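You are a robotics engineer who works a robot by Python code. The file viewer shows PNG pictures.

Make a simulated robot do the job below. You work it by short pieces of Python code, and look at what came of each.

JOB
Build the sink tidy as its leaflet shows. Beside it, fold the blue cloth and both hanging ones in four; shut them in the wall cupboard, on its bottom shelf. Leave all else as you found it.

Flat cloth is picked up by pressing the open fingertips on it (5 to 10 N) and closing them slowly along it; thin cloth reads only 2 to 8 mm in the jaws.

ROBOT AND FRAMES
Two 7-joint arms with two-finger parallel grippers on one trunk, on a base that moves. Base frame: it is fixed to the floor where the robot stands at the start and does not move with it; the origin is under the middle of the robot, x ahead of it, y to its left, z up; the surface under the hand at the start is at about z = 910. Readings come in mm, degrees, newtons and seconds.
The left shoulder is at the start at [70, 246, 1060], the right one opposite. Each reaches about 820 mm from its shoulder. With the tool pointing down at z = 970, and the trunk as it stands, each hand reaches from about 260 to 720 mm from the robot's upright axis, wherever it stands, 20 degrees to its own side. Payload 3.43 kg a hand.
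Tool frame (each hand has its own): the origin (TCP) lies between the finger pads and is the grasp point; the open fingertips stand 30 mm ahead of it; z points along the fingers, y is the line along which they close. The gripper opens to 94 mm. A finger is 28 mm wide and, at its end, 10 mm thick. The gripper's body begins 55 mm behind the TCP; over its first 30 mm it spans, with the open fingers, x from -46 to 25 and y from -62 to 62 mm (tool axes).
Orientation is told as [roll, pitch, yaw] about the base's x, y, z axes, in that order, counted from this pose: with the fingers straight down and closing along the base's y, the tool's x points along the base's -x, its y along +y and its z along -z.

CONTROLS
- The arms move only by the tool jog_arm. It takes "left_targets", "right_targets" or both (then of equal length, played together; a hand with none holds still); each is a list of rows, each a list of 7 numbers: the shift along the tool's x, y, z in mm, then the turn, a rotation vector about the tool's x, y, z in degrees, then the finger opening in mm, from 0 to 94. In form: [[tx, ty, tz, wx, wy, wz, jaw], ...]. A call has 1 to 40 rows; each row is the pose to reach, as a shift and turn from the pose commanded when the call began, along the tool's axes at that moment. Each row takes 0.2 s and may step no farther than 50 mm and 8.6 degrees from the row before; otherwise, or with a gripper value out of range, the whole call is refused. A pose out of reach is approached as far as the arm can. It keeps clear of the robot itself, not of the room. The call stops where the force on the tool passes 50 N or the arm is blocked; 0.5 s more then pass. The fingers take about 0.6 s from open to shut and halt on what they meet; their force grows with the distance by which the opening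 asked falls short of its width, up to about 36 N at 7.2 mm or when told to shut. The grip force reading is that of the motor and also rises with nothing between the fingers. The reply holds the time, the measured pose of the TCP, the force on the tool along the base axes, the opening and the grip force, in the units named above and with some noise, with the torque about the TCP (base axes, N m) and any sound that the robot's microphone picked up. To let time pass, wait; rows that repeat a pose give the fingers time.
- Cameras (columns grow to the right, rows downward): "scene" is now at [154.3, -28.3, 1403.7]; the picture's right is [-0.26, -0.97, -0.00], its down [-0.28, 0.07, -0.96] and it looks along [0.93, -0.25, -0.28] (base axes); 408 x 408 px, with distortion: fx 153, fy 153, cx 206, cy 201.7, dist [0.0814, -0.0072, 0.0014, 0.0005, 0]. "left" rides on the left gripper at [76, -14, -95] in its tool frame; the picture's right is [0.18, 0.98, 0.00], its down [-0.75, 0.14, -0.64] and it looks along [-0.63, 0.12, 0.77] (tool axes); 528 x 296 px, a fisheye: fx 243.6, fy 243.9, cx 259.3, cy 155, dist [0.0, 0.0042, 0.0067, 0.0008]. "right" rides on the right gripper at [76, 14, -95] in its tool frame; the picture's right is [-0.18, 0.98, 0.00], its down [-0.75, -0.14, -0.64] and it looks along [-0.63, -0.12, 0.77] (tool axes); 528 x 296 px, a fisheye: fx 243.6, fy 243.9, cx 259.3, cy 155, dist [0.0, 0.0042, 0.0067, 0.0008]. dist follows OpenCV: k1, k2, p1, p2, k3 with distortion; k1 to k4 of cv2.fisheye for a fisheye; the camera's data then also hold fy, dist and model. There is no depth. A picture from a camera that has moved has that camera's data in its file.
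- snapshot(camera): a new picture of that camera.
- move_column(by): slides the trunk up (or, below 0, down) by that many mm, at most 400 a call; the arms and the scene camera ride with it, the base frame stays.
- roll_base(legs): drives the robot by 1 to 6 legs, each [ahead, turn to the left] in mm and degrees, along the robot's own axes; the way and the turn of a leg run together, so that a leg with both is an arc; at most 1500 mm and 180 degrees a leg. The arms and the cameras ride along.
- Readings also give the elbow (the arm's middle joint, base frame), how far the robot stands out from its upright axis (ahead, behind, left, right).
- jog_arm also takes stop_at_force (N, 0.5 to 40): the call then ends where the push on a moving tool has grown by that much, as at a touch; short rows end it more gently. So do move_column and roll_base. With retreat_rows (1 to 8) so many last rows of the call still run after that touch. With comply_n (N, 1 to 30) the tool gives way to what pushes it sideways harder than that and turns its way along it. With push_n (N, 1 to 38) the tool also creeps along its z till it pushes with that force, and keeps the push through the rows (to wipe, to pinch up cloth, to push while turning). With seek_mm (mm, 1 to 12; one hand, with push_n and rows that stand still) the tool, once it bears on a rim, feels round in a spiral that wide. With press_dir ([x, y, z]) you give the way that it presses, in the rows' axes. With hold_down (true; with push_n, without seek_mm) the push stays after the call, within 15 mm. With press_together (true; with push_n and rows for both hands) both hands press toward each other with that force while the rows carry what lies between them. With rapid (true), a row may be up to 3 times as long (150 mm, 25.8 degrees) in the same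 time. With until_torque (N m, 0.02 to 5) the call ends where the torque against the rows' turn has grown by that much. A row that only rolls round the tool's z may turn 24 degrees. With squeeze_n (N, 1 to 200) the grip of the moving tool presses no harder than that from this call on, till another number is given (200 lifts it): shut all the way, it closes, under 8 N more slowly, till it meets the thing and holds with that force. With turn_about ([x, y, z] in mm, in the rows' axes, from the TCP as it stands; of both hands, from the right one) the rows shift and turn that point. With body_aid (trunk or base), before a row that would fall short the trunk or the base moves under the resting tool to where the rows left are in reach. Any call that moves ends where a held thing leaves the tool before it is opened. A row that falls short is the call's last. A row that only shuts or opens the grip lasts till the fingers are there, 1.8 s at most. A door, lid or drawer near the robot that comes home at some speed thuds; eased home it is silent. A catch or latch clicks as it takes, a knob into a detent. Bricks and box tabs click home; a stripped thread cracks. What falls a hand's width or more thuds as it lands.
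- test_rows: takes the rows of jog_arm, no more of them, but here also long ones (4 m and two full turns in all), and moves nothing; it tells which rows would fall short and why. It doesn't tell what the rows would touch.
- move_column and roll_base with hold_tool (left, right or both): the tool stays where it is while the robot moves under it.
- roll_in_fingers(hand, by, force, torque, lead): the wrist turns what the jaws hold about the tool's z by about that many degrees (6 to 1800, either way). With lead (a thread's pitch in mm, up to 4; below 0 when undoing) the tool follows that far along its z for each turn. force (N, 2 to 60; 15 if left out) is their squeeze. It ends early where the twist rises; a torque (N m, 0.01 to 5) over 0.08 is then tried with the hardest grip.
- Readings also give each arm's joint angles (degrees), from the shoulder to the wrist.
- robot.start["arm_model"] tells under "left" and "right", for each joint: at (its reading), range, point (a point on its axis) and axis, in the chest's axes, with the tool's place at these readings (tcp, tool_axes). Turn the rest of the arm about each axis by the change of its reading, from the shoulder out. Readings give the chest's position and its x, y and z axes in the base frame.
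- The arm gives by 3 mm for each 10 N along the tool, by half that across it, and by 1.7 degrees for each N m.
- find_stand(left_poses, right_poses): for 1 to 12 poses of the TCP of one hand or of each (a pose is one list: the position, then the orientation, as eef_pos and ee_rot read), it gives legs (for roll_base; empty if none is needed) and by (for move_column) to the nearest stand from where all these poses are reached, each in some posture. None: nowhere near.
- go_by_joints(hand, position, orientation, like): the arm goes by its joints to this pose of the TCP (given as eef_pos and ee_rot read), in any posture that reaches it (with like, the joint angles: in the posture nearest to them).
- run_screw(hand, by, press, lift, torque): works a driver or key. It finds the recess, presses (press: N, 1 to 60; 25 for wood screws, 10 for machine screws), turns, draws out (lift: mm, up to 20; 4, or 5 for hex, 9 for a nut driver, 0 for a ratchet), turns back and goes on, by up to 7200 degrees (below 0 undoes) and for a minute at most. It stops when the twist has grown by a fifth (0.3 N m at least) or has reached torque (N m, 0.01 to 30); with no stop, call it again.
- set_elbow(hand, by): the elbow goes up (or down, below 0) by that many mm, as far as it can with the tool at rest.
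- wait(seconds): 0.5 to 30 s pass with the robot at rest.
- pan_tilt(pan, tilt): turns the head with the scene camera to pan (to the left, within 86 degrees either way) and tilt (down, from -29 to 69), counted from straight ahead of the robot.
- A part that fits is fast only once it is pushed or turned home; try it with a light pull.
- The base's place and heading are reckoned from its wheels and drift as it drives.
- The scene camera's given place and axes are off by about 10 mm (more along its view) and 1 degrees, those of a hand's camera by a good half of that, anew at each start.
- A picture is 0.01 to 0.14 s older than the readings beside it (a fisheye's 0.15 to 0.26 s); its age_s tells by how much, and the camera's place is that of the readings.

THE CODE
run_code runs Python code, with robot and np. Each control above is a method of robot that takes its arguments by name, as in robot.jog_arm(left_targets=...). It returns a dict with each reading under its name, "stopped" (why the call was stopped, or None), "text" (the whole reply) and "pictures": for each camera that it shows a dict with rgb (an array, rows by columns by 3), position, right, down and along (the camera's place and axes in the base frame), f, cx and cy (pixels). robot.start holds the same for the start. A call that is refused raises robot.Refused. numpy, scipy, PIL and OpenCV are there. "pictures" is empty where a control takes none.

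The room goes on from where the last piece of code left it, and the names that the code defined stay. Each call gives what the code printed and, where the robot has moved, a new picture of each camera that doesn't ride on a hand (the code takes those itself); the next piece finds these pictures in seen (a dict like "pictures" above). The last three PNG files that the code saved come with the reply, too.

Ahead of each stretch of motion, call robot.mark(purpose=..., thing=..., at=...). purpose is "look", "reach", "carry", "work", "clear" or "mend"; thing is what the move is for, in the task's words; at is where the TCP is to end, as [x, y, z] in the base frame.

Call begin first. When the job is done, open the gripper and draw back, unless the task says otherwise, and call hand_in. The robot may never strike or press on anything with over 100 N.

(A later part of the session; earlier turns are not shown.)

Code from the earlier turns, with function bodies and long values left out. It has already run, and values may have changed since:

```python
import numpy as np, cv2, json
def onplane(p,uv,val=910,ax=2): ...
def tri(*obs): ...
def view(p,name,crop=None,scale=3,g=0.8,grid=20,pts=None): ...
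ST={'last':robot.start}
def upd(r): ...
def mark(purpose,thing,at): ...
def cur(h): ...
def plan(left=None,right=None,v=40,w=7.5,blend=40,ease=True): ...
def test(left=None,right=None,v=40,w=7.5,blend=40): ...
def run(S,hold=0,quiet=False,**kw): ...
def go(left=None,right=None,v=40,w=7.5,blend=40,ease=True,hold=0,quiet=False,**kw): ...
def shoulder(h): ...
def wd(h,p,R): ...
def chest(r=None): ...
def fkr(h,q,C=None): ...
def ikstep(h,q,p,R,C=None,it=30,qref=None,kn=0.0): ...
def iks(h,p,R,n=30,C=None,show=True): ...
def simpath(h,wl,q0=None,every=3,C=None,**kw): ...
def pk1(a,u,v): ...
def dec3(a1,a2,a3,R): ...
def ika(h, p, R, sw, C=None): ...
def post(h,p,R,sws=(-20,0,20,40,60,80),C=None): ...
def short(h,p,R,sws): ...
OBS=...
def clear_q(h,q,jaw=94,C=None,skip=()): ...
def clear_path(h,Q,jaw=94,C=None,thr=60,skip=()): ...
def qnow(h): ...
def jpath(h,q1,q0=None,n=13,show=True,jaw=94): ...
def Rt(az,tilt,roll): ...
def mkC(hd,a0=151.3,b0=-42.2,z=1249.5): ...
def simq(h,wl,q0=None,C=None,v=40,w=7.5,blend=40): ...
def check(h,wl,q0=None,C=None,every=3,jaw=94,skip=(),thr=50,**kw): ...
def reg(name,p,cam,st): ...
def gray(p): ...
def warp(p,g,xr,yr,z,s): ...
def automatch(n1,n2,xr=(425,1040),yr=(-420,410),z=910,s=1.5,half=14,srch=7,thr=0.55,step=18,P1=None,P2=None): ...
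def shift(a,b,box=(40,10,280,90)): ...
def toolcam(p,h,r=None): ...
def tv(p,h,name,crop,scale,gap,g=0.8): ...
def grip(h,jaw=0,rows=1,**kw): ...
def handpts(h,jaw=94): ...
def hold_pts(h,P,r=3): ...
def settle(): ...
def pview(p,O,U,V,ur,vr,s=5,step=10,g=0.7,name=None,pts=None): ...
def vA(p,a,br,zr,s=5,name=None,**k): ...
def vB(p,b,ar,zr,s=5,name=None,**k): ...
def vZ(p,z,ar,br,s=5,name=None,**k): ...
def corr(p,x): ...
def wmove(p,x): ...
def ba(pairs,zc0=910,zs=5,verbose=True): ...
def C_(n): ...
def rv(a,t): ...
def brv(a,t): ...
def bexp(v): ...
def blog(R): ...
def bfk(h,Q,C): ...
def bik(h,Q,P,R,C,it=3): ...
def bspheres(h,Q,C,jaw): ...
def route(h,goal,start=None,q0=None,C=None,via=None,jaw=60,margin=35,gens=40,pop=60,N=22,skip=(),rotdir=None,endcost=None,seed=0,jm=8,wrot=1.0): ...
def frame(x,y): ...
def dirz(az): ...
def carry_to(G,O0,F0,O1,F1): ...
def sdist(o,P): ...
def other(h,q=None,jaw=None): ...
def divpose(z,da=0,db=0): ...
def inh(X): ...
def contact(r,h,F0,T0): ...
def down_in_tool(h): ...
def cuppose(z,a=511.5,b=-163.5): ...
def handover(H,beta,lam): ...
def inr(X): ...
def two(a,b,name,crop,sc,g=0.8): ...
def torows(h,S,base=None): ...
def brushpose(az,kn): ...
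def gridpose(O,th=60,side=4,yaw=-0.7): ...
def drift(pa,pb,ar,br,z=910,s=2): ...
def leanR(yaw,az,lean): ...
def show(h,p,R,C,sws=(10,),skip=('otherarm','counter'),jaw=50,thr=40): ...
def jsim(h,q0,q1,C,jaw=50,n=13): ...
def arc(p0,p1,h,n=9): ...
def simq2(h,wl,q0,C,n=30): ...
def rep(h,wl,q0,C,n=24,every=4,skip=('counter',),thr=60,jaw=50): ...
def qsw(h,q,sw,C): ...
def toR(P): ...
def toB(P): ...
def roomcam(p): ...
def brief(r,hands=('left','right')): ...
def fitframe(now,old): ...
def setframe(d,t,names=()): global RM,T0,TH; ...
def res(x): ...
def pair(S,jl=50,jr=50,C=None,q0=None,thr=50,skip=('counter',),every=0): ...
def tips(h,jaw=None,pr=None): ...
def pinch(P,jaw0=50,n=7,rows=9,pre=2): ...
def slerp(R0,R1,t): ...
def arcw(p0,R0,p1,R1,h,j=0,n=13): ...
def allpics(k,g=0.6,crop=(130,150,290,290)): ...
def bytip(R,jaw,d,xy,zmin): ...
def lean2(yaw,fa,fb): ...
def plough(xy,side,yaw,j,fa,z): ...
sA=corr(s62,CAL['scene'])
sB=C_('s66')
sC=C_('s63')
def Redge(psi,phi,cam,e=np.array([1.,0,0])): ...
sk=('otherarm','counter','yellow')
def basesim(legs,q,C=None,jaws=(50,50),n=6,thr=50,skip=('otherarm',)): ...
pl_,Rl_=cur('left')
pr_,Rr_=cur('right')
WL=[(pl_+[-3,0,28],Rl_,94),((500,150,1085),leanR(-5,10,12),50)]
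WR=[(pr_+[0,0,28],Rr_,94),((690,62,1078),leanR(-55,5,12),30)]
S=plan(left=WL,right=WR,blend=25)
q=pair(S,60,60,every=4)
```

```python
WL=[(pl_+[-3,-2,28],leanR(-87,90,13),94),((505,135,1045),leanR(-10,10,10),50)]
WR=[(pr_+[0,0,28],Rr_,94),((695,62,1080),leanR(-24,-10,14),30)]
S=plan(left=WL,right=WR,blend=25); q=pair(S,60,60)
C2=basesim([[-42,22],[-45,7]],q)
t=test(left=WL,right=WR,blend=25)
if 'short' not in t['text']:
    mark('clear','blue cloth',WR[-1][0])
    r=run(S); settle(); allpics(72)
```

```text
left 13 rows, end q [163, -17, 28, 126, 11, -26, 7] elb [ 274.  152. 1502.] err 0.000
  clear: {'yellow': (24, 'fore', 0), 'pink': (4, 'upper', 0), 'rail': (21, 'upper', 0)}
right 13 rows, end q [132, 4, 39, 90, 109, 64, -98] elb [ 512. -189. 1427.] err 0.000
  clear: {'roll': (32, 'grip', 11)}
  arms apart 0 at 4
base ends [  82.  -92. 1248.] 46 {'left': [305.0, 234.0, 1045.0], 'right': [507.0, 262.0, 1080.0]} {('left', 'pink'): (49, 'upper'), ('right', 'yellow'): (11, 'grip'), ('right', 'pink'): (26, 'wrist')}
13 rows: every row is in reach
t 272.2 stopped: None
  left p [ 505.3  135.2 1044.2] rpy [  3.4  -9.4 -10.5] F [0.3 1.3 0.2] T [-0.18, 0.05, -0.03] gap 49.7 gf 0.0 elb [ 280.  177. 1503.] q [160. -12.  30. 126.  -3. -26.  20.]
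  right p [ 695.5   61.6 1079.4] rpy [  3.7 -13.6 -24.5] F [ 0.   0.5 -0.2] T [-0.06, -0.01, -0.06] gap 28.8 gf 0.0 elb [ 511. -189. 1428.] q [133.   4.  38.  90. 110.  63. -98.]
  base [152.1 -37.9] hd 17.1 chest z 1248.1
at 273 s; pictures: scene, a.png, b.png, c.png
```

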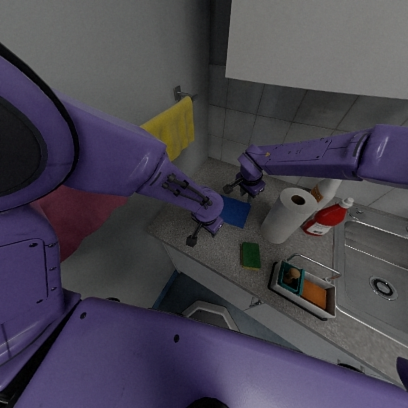

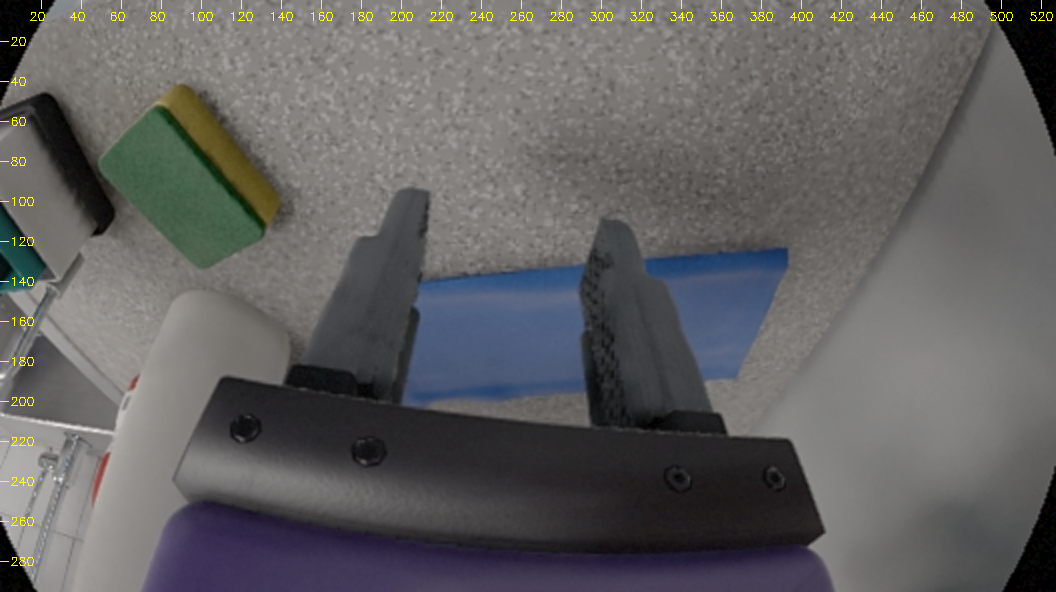

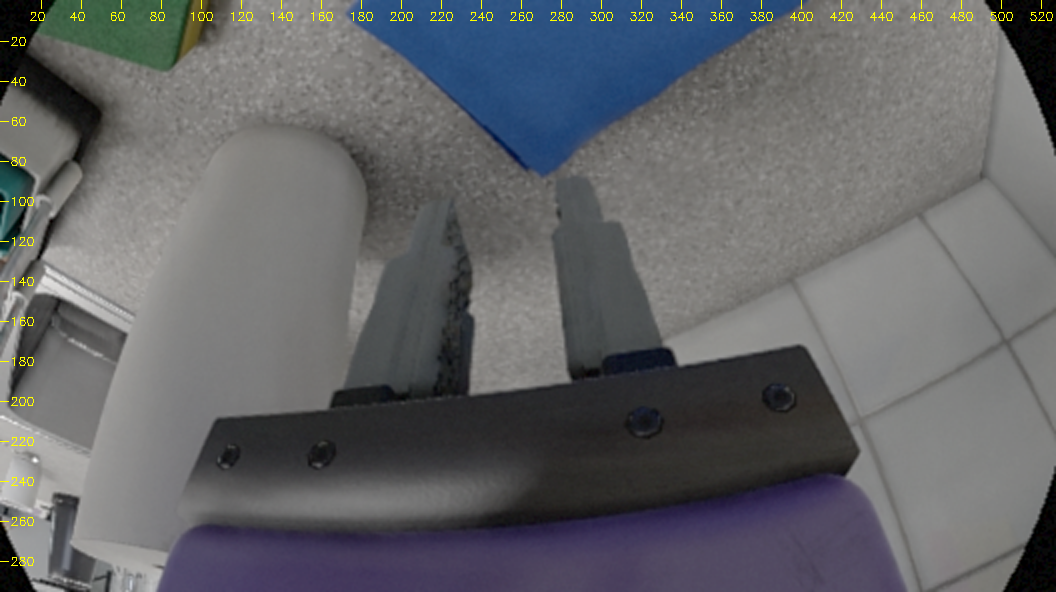

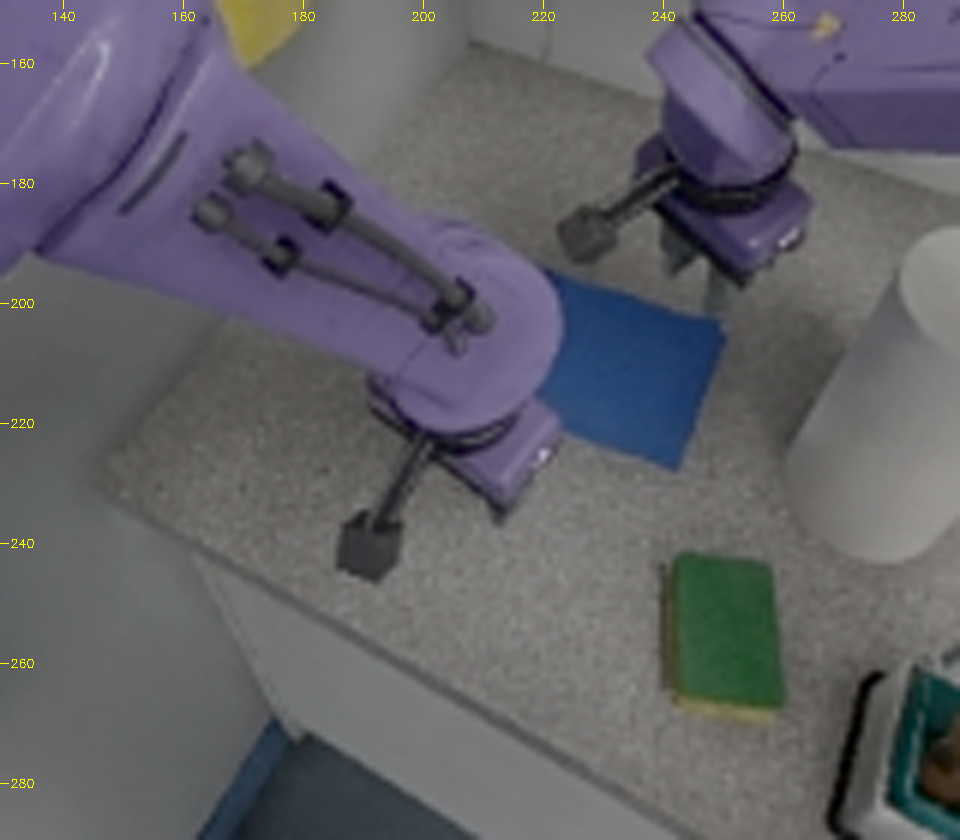

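```python
mark('reach','blue cloth',[507,262,980])
r=robot.roll_base(legs=[[-42,21.5],[-45,7]]); brief(r)
if not r['stopped']:
    r=robot.move_column(by=-100); upd(r)
    r=robot.pan_tilt(pan=-8,tilt=42); upd(r); settle(); brief(ST['last'])
    allpics(73,crop=(100,100,330,320))
    view(C_('s73'),'c.png',scale=2.5,g=0.7)
```

```text
t 275.8 stopped: None
  left p [ 310.1  230.7 1044.5] rpy [ 3.5 -9.3 17.4] F [-0.4  0.5  0.8] T [-0.08, -0.04, -0.02] gap 49.7 gf 0.1 elb [  93.  163. 1503.] q [160. -12.  30. 126.  -3. -26.  20.]
  right p [ 512.2  254.7 1079.5] rpy [  3.6 -13.6   3.8] F [0.2 0.2 0.2] T [-0.02, 0.04, -0.03] gap 28.8 gf 0.1 elb [ 468.  -53. 1428.] q [133.   4.  38.  90. 110.  63. -98.]
  base [ 80.9 -92. ] hd 45.5 chest z 1248.1
t 279.3 stopped: None
  left p [310.5 230.7 944.4] rpy [ 3.5 -9.3 17.4] F [-1.   0.5  1.1] T [-0.08, -0.13, -0.02] gap 49.7 gf 0.1 elb [  93.  163. 1403.] q [160. -12.  30. 126.  -4. -26.  20.]
  right p [512.6 254.7 979.4] rpy [  3.6 -13.6   3.8] F [ 0.5 -0.   0.1] T [0.01, 0.05, -0.01] gap 28.8 gf 0.1 elb [ 468.  -53. 1328.] q [133.   4.  38.  90. 110.  63. -98.]
  base [ 80.9 -92. ] hd 45.5 chest z 1148.5
at 279 s; pictures: scene, a.png, b.png, c.png
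```

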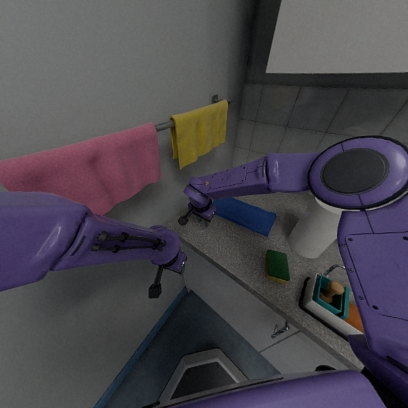

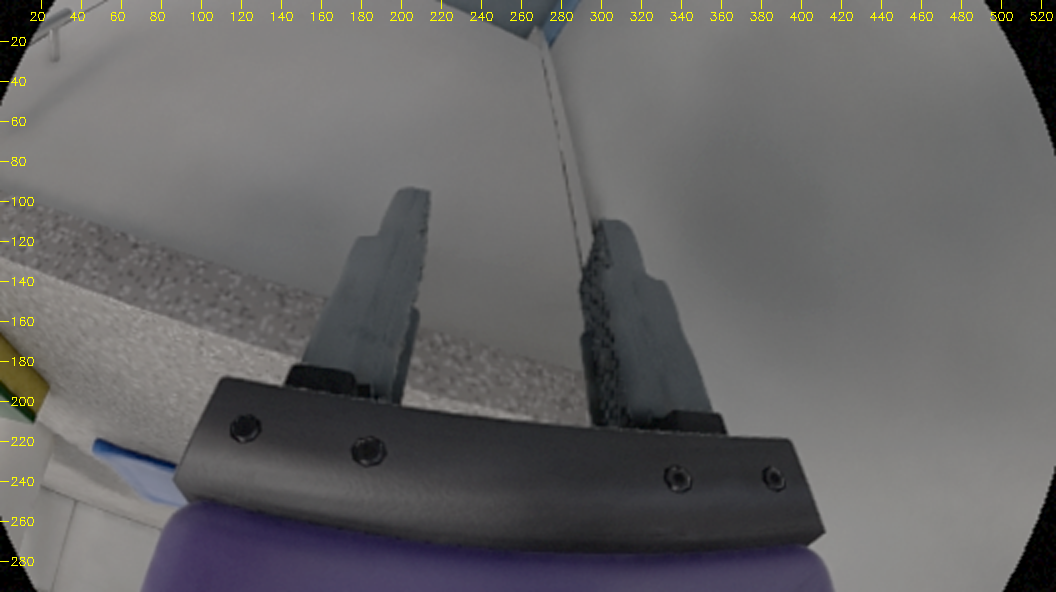

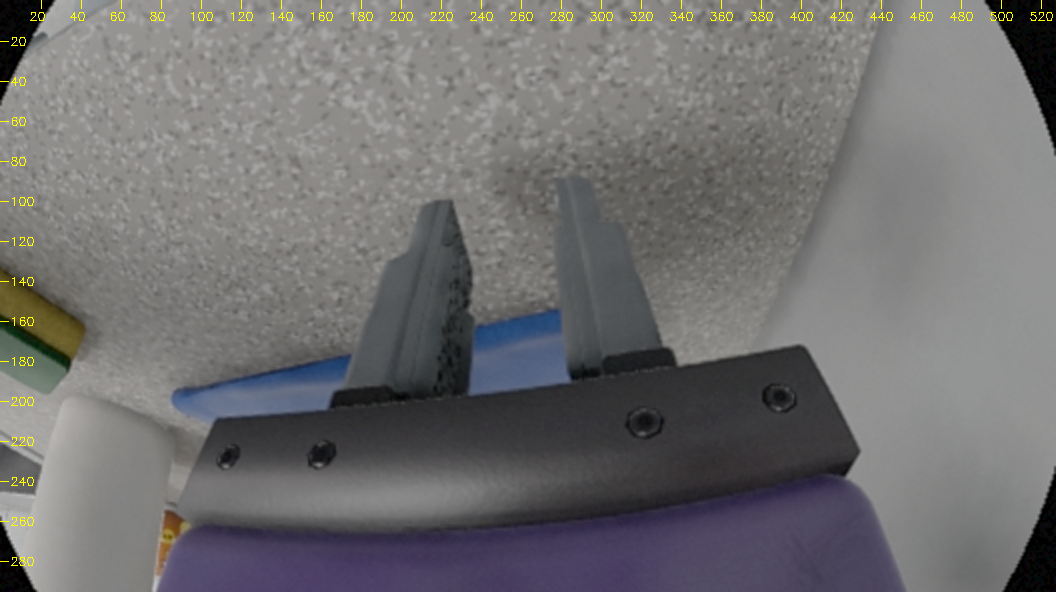

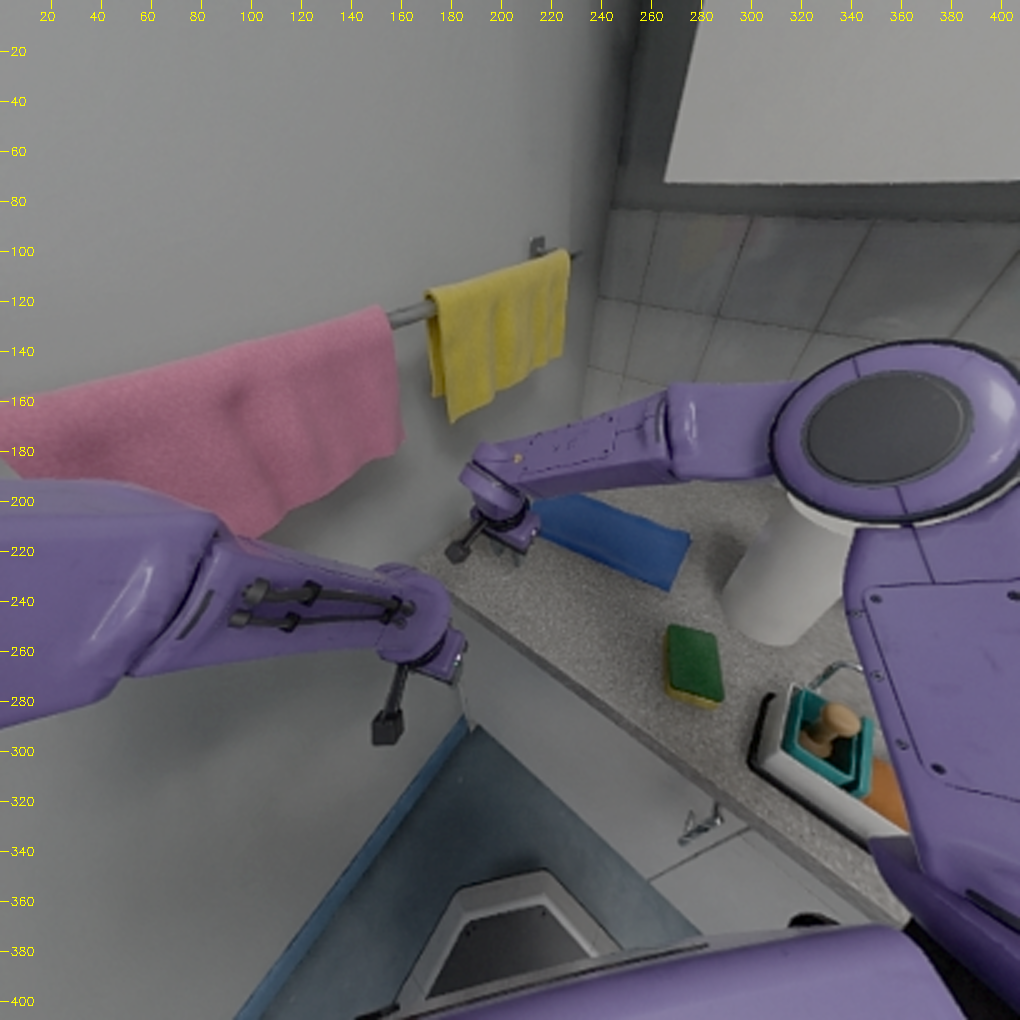

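```python
def refit(pairs,names,apply=True,w=36):
    now=[];old=[]
    for ref,new,c in pairs:
        d=drift(C_(ref),C_(new),(c[0]-w,c[0]+w),(c[1]-w,c[1]+w)); print(ref,new,c,d)
        if d[2]>0.55: now.append(c); old.append((c[0]+d[0],c[1]+d[1]))
    if len(now)>=2:
        d_,t_=fitframe(now,old)
        if apply: setframe(d_,t_,names)
        return d_,t_
refit([('l72','r73',c) for c in ((475,130),(480,200),(470,280),(480,360),(530,340),(540,170))]+[('l71','r73',(570,370)),('l64','r73',(470,370))],['l73','r73','s73'],apply=False)
view(C_('s73'),'a.png',crop=(140,85,245,190),scale=9,grid=10,g=0.7)
```

```text
l72 r73 (475, 130) (-0.5, 3.0, 0.24)
l72 r73 (480, 200) (-1.5, 4.0, 0.75)
l72 r73 (470, 280) (-14.0, -20.0, 0.49)
l72 r73 (480, 360) (-2.5, 6.5, 0.33)
l72 r73 (530, 340) (-2.0, 6.5, 0.88)
l72 r73 (540, 170) (-0.5, 4.0, 0.96)
l71 r73 (570, 370) (11.0, 6.5, 0.94)
l64 r73 (470, 370) (-19.5, 20.0, 0.77)
drift -0.03 [-2.6  8.4  0. ] res [[-1.0, 4.2], [-0.5, 1.7], [-2.1, 4.2], [-13.5, 1.7], [17.0, -11.8]]
at 279 s; pictures: a.png
```

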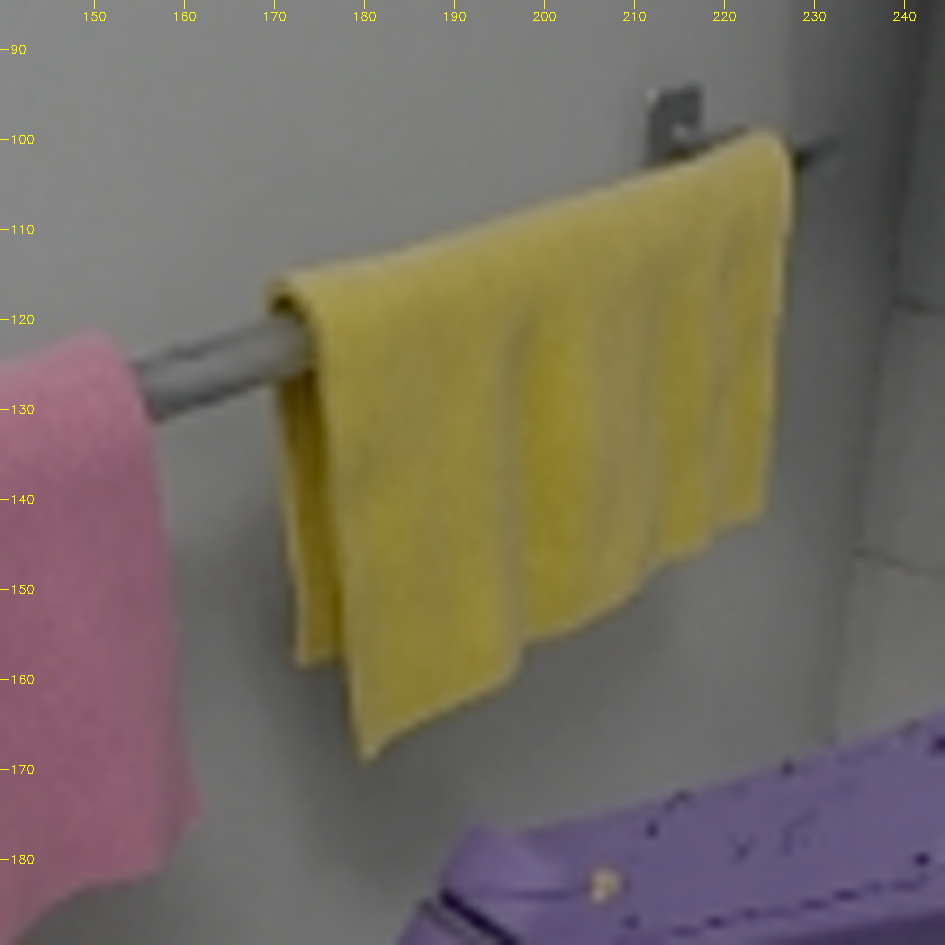

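```python
def fixframe(now,delta,deg,names):
    now=np.array(now,float); old=now+np.array(delta); R=rv(np.array([0,0,1.]),np.radians(deg)); t=np.r_[(old-now@R[:2,:2].T).mean(0),0]
    print('res',np.round(now@R[:2,:2].T+t[:2]-old,1).tolist()); setframe(np.radians(deg),t,names)
fixframe([(480,200),(530,340),(540,170)],[(-1.5,4),(-2,6.5),(-0.5,4)],0.5,['l73','r73','s73'])
sD=C_('s73'); print(sD['position'])
print('yel near bottom',tri((sA,(114.5,185)),(sC,(150,181)),(sD,(180.2,169))))
print('yel near back',tri((sA,(102,173)),(sC,(139.5,171.5)),(sD,(172.7,158.5))))
print('yel far bottom',tri((sB,(193.5,140)),(sD,(224.3,142))))
print('yel top near',tri((sA,(78,124)),(sB,(127,133)),(sD,(169,116.5))))
print('pink far bottom',tri((sA,(87.5,198)),(sC,(130,194)),(sD,(161.7,175))))
for z in (1195,1205): print(onplane(sD,[(180.2,169),(185,165.5),(190,163),(196,160.5),(198,156),(204,154),(210,151),(213,147),(218,145.5),(220,143),(224.3,142)],z))
```

```text
res [[0.5, 0.5], [-0.2, -1.6], [-0.3, 1.0]]
[ 192.4   -5.6 1460.1]
yel near bottom (array([ 490.5,  334.6, 1198.2]), [[0.7, -0.1], [-0.3, 0.3], [-0.1, -0.2]])
yel near back (array([ 491.8,  363.7, 1226.2]), [[0.1, 0.8], [0.1, -0.3], [-0.0, -0.4]])
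yel far bottom (array([ 752.3,  332. , 1200.8]), [[0.3, 0.1], [-0.2, -0.1]])
yel top near (array([ 500.6,  355.8, 1344.7]), [[0.4, 1.3], [-0.5, -0.5], [0.4, -0.5]])
pink far bottom (array([ 417.3,  335. , 1212.7]), [[0.1, 0.2], [0.1, -0.1], [-0.0, -0.1]])
[[ 493.4  337.4 1195. ]
 [ 519.5  340.2 1195. ]
 [ 542.5  337.8 1195. ]
 [ 568.7  332.4 1195. ]
 [ 599.5  348.6 1195. ]
 [ 625.5  340.4 1195. ]
 [ 659.4  337.1 1195. ]
 [ 696.1  348.8 1195. ]
 [ 719.8  340.3 1195. ]
 [ 745.5  347.6 1195. ]
 [ 764.7  338.2 1195. ]]
[[ 482.   324.4 1205. ]
 [ 507.2  327.1 1205. ]
 [ 529.3  324.9 1205. ]
 [ 554.5  319.7 1205. ]
 [ 584.2  335.3 1205. ]
 [ 609.1  327.4 1205. ]
 [ 641.8  324.1 1205. ]
 [ 677.1  335.4 1205. ]
 [ 699.9  327.2 1205. ]
 [ 724.7  334.2 1205. ]
 [ 743.1  325.2 1205. ]]
at 279 s; pictures: none, as the robot has not moved
```

```python
def bylow(R,jaw,xy,zmin):
    """TCP pose with the fingertips' middle over xy and their lowest corner at zmin"""
    c=R@[0,0,30]; low=min((R@[x,s*(jaw/2+t),30])[2] for x in (-14,14) for t in (0,10) for s in (-1,1))
    return np.array([xy[0]-c[0],xy[1]-c[1],zmin-low])
other('left')
R2=leanR(5,5,27); p2=bylow(R2,30,(686,308.8),921)
WR=[(p2+[-45,-15,35],R2,30),(p2+[0,0,16],R2,30),(p2+[0,0,6],R2,30)]
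S=plan(right=WR,blend=20); q=pair(S,30,30,skip=('counter',)); clear_path('right',[q['right']],30,thr=80)
t=test(right=WR+[(p2-[0,0,8],R2,30)],blend=20)
if 'short' not in t['text']:
    mark('reach','blue cloth',p2)
    r=run(S); settle(); allpics(74,crop=(160,160,320,290))
    vZ(C_('r74'),916,(590,790),(220,380),s=4,name='a.png',g=0.5,step=10)
```

```text
right 7 rows, end q [114, -3, 28, 54, 105, 68, -117] elb [ 479.    4. 1244.] err 0.000
  clear: {'leftwall': (38, 'grip', 6), 'yellow': (1, 'wrist', 3), 'pink': (37, 'wrist', 0)}
  clear: {'leftwall': (38, 'grip', 0), 'counter': (20, 'finger', 0), 'yellow': (14, 'wrist', 0)}
7 rows: every row is in reach
t 281.5 stopped: None
  right p [672.1 307.9 959.5] rpy [ -0.  -26.9   4.9] F [0.8 0.8 1.3] T [-0.1, 0.15, -0.06] gap 28.8 gf 0.0 elb [ 480.    3. 1243.] q [ 114.   -2.   28.   54.  104.   69. -117.]
  base [ 82.5 -90.9] hd 46.0 chest z 1148.1
at 282 s; pictures: scene, b.png, c.png, a.png
```

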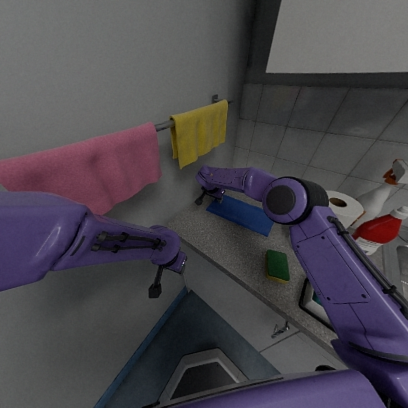

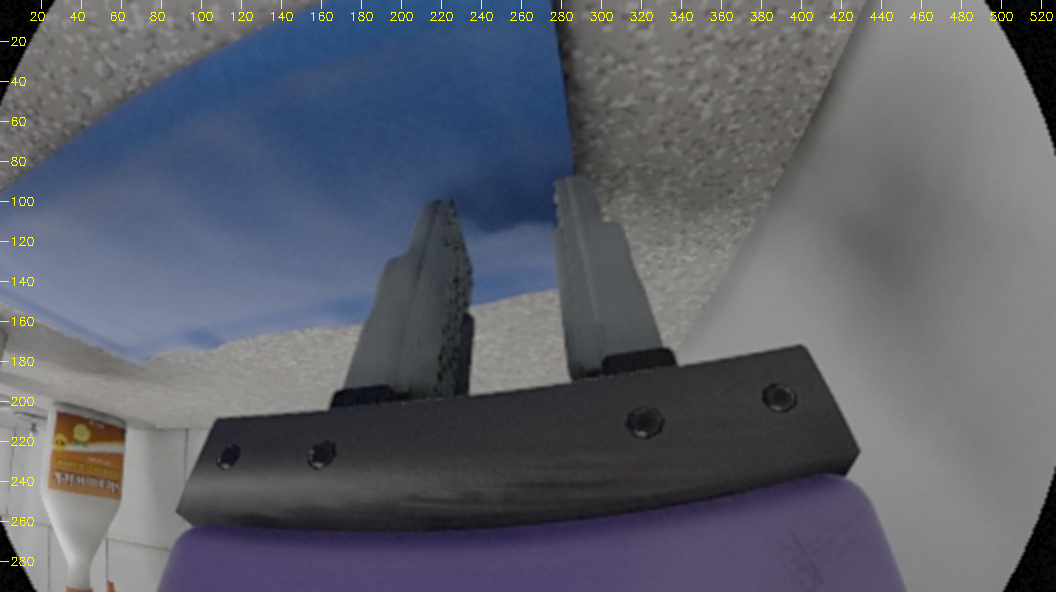

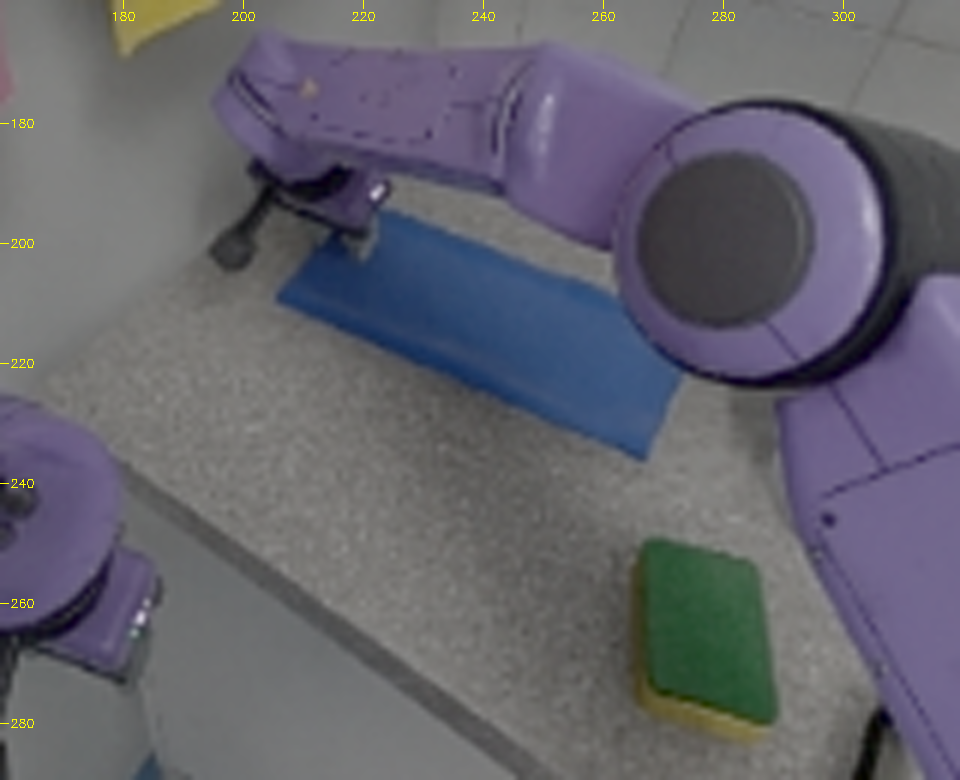

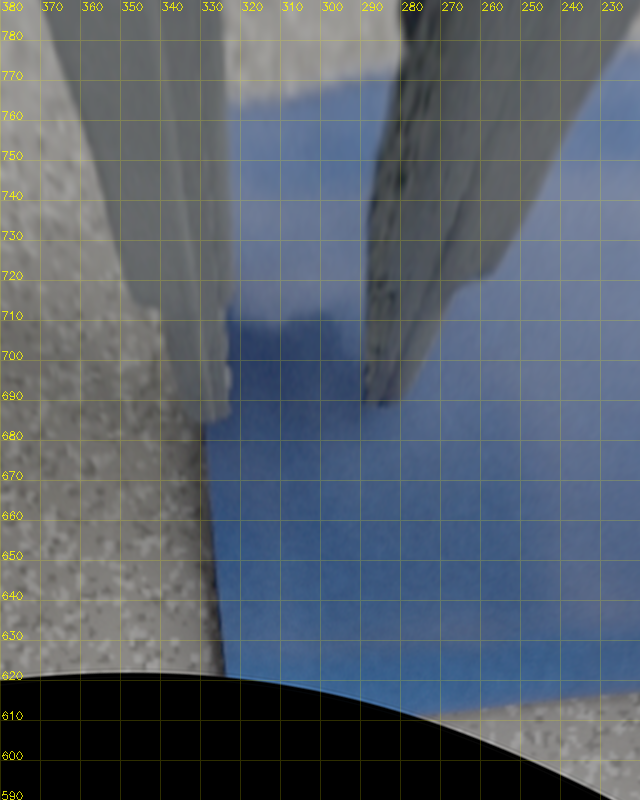

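```python
p2=bylow(R2,30,(686,306.5),918)
r=go(right=[(p2,R2,30)],v=8,quiet=True)
mark('work','blue cloth',p2)
p_,R_=cur('right')
r=run({'right':[(p_,R_,30),(p_,R_,30),(p_,R_,30),(p_,R_,18),(p_,R_,0)]},push_n=7,press_dir=down_in_tool('right')); settle(); brief(ST['last'],('right',))
allpics(75,crop=(160,160,320,290)); view(C_('r75'),'a.png',crop=(170,0,340,170),scale=5,g=0.5)
```

```text
t 284.8 stopped: None
  right p [672.1 304.6 948.1] rpy [  0.3 -27.3   4.9] F [1.  0.  6.6] T [-0.05, 0.05, -0.01] gap 6.2 gf 27.0 elb [ 481.    3. 1241.] q [ 114.   -2.   28.   55.  104.   66. -115.]
  base [ 82.5 -90.9] hd 46.0 chest z 1148.1
   right off by [-1.  -0.5 -3.9]
t 285.3 stopped: None
  right p [672.2 304.7 948.2] rpy [  0.1 -27.1   5. ] F [1.1 0.  6.3] T [-0.05, 0.04, -0.01] gap 6.2 gf 27.4 elb [ 482.    3. 1240.] q [ 114.   -2.   28.   55.  104.   67. -115.]
  base [ 82.5 -90.9] hd 46.0 chest z 1148.1
at 285 s; pictures: scene, b.png, c.png, a.png
```

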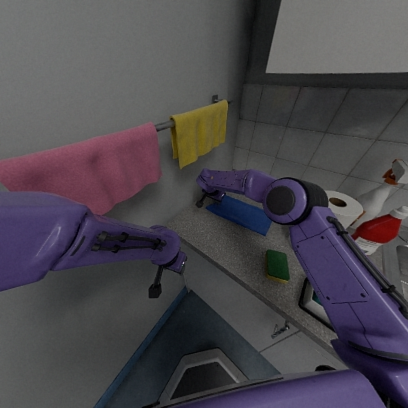

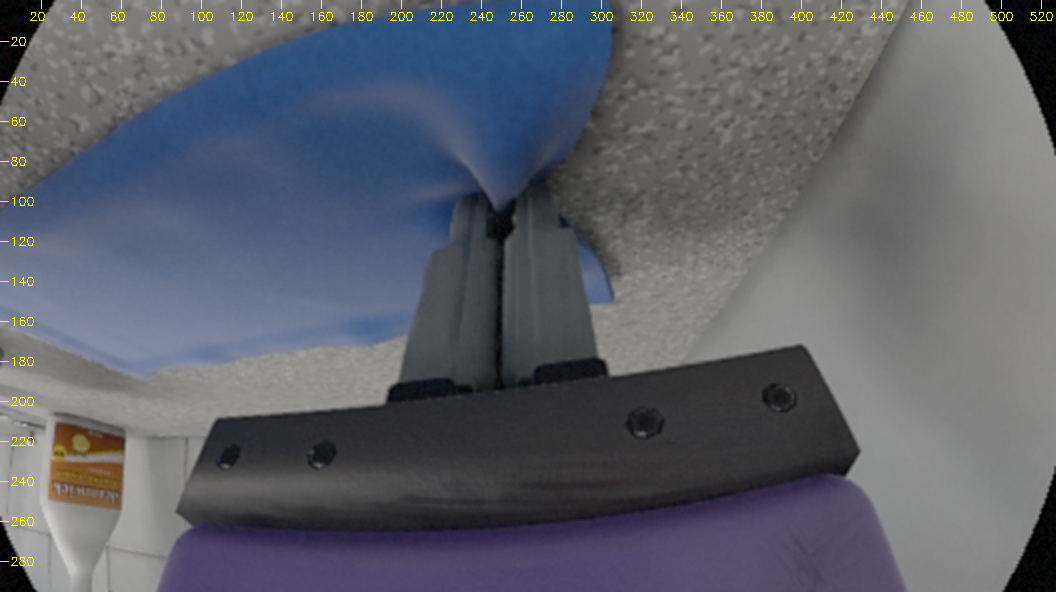

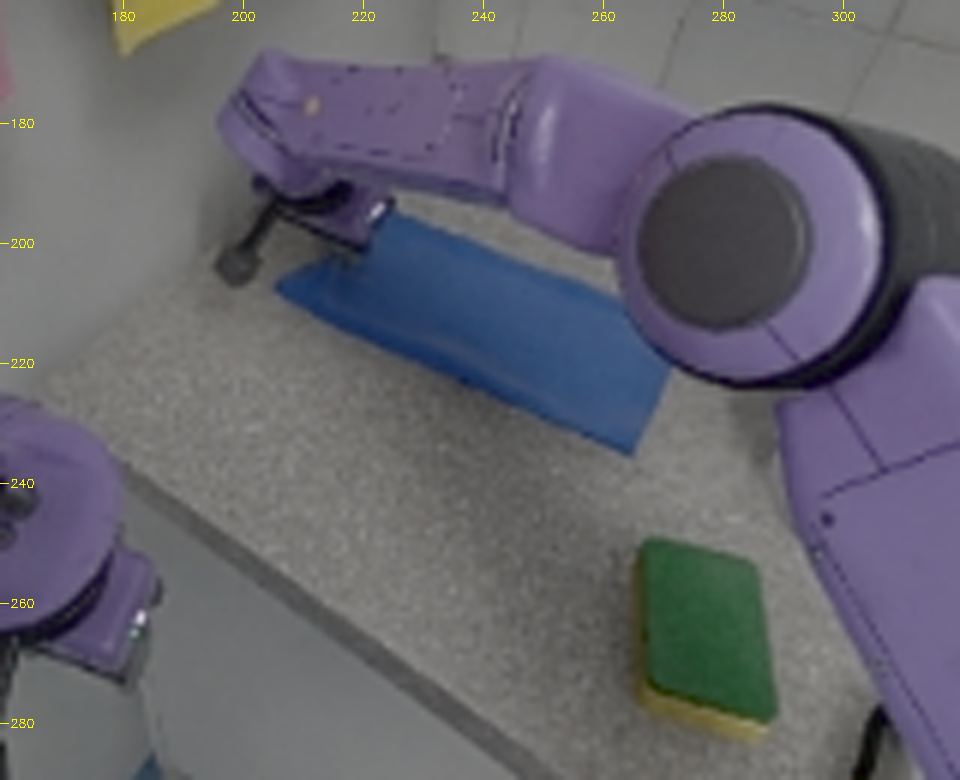

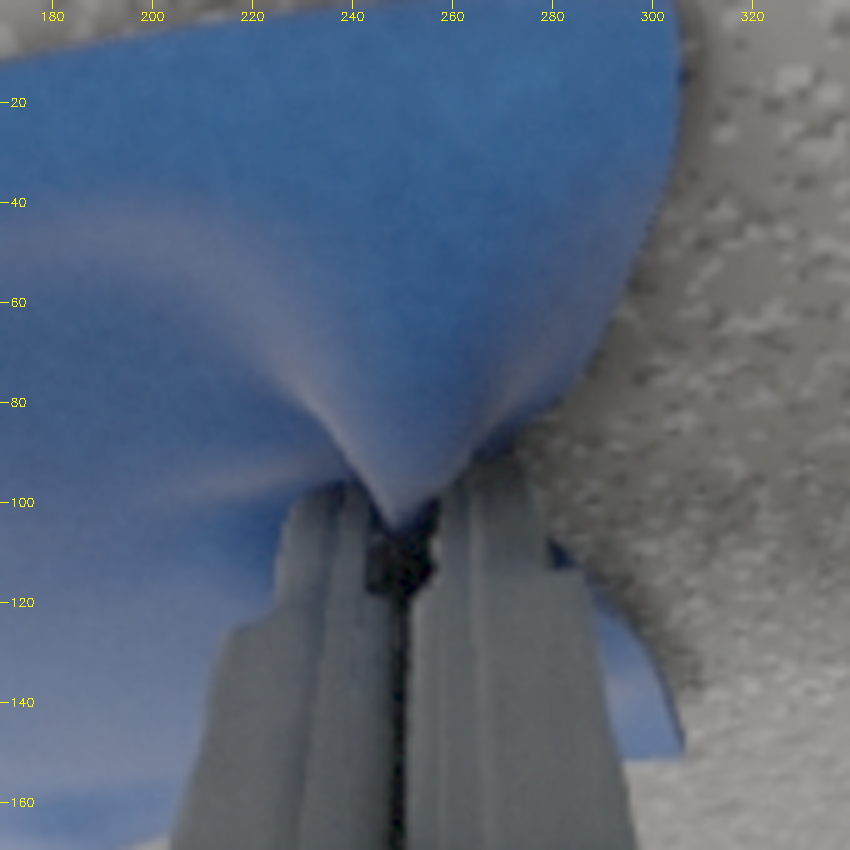

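```python
print(onplane(C_('s75'),[(265,235.5)],914),onplane(C_('s74'),[(267,236)],914),onplane(C_('r75'),[(72,187)],914),onplane(C_('r74'),[(72,179)],914))
p0,R0=cur('right'); R3=leanR(5,5,22); e2=bylow(R3,6,(706,83),934)
WR=arcw(p0,R0,e2,R3,78)
S=plan(right=WR,v=22,blend=8); pair(S,6,6); t=test(right=WR,v=22,blend=8)
n=len(S['right']); k=n//2
if 'short' not in t['text']:
    mark('work','blue cloth',e2)
    r=run({'right':S['right'][:k]}); settle(); allpics(76,crop=(160,160,320,290)); Srest={'right':S['right'][k:]}
```

```text
[[637.1  36.4 914. ]] [[639.8  29.5 914. ]] [[799.6  46.  914. ]] [[798.3  46.1 914. ]]
right 16 rows, end q [144, 28, 15, 105, 95, 52, -107] elb [ 521. -175. 1342.] err 0.000
  clear: {'leftwall': (43, 'grip', 0), 'yellow': (3, 'wrist', 2)}
16 rows: every row is in reach
t 287.5 stopped: None
  right p [ 684.   191.9 1032.3] rpy [  0.  -24.4   5.3] F [-0.1  0.2  1.2] T [-0.01, 0.04, -0.01] gap 6.0 gf 26.5 elb [ 498. -104. 1340.] q [ 138.   15.   26.   86.  103.   65. -116.]
  base [ 82.5 -90.9] hd 46.0 chest z 1148.2
   right off by [ 0.3  0.3 -3.1]
at 288 s; pictures: scene, a.png, b.png, c.png
```

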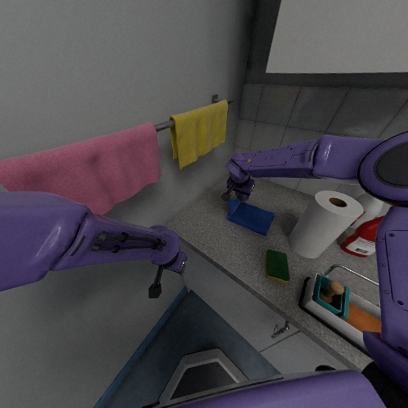

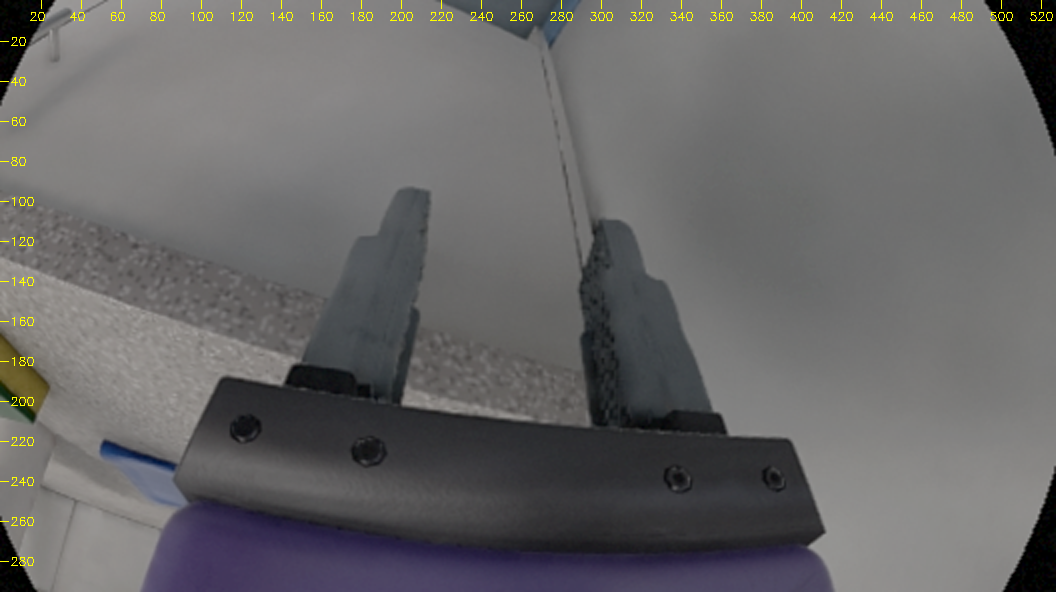

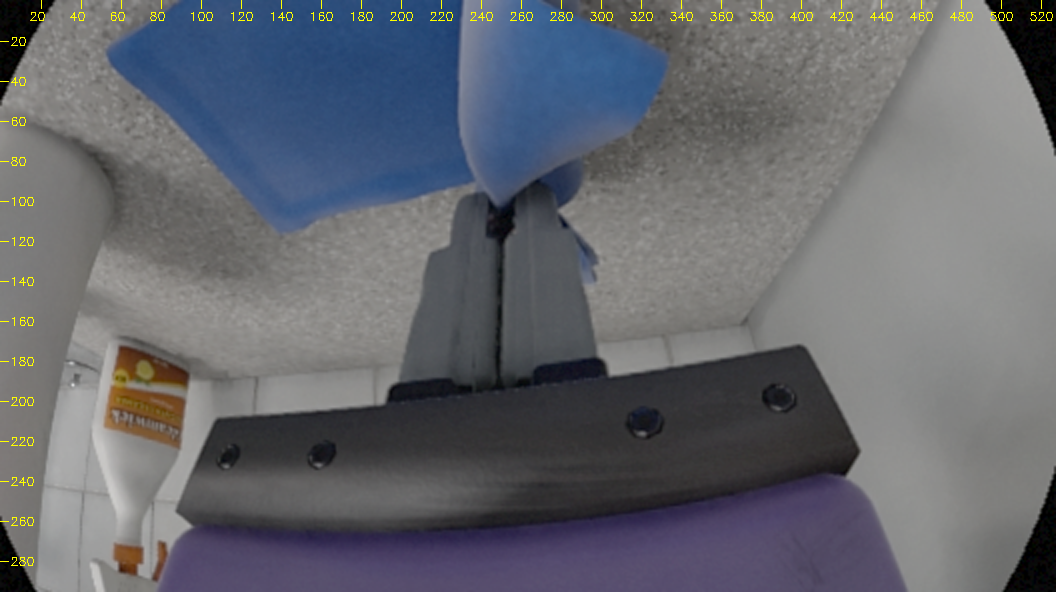

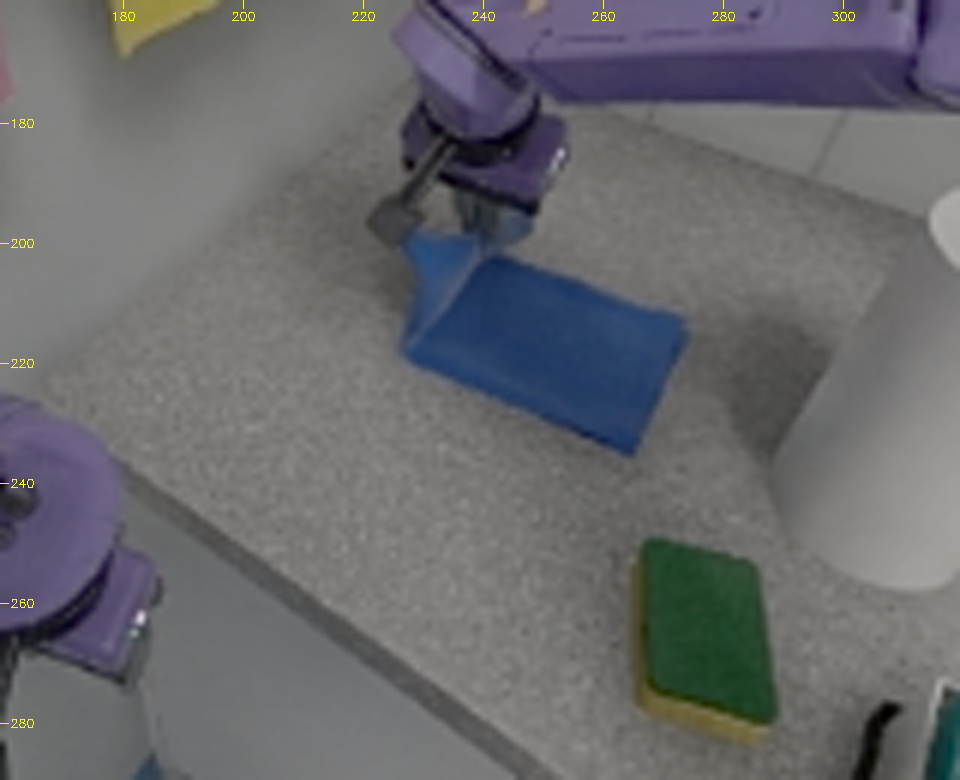

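```python
print(onplane(C_('r76'),[(53,28),(141,117),(148,113)],914))
p0,R0=cur('right'); R3=rv(dirz(5),np.radians(24))@leanR(5,5,27); print(R3[:,2])
e2=bylow(R3,6,(707,80),936)
WR=[((p0*0.55+e2*0.45)+[0,0,24],slerp(R0,R3,0.5),0),(e2+[0,8,24],slerp(R0,R3,0.9),0),(e2,R3,0)]
S=plan(right=WR,v=22,blend=25); pair(S,6,6); t=test(right=WR,v=22,blend=25)
```

```text
[[643.   24.2 914. ]
 [794.5  46.5 914. ]
 [789.3  59.3 914. ]]
[ 0.4  0.4 -0.8]
right 9 rows, end q [155, 39, 4, 119, 69, 27, -70] elb [ 524. -251. 1340.] err 0.000
  clear: {'roll': (3, 'fore', 8)}
9 rows: every row is in reach
at 288 s; pictures: scene
```

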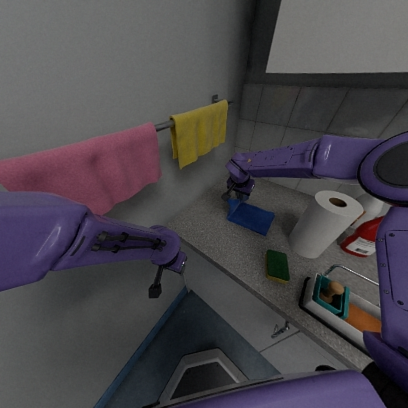

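```python
R3=rv(dirz(5),np.radians(12))@leanR(5,5,29)
e2=bylow(R3,6,(709,82),934)
WR=[((p0*0.55+e2*0.45)+[0,0,24],slerp(R0,R3,0.5),0),(e2+[0,8,24],slerp(R0,R3,0.9),0),(e2,R3,0)]
S=plan(right=WR,v=22,blend=25); q=pair(S,6,6)
if clear_q('right',q['right'],6,None,())['roll'][0]>22:
    r=run(S); settle(); allpics(77,crop=(180,160,340,290))
```

```text
right 9 rows, end q [150, 30, 8, 115, 79, 36, -80] elb [ 513. -200. 1355.] err 0.000
  clear: {'roll': (33, 'grip', 8)}
t 290.3 stopped: None
  right p [694.8  75.  969.4] rpy [ 13.4 -28.4  -1.3] F [-0.   0.5  1.1] T [-0.08, 0.05, -0.02] gap 5.7 gf 25.6 elb [ 513. -201. 1354.] q [150.  30.   8. 115.  79.  37. -80.]
  base [ 82.5 -90.9] hd 46.0 chest z 1148.0
at 291 s; pictures: scene, a.png, b.png, c.png
```

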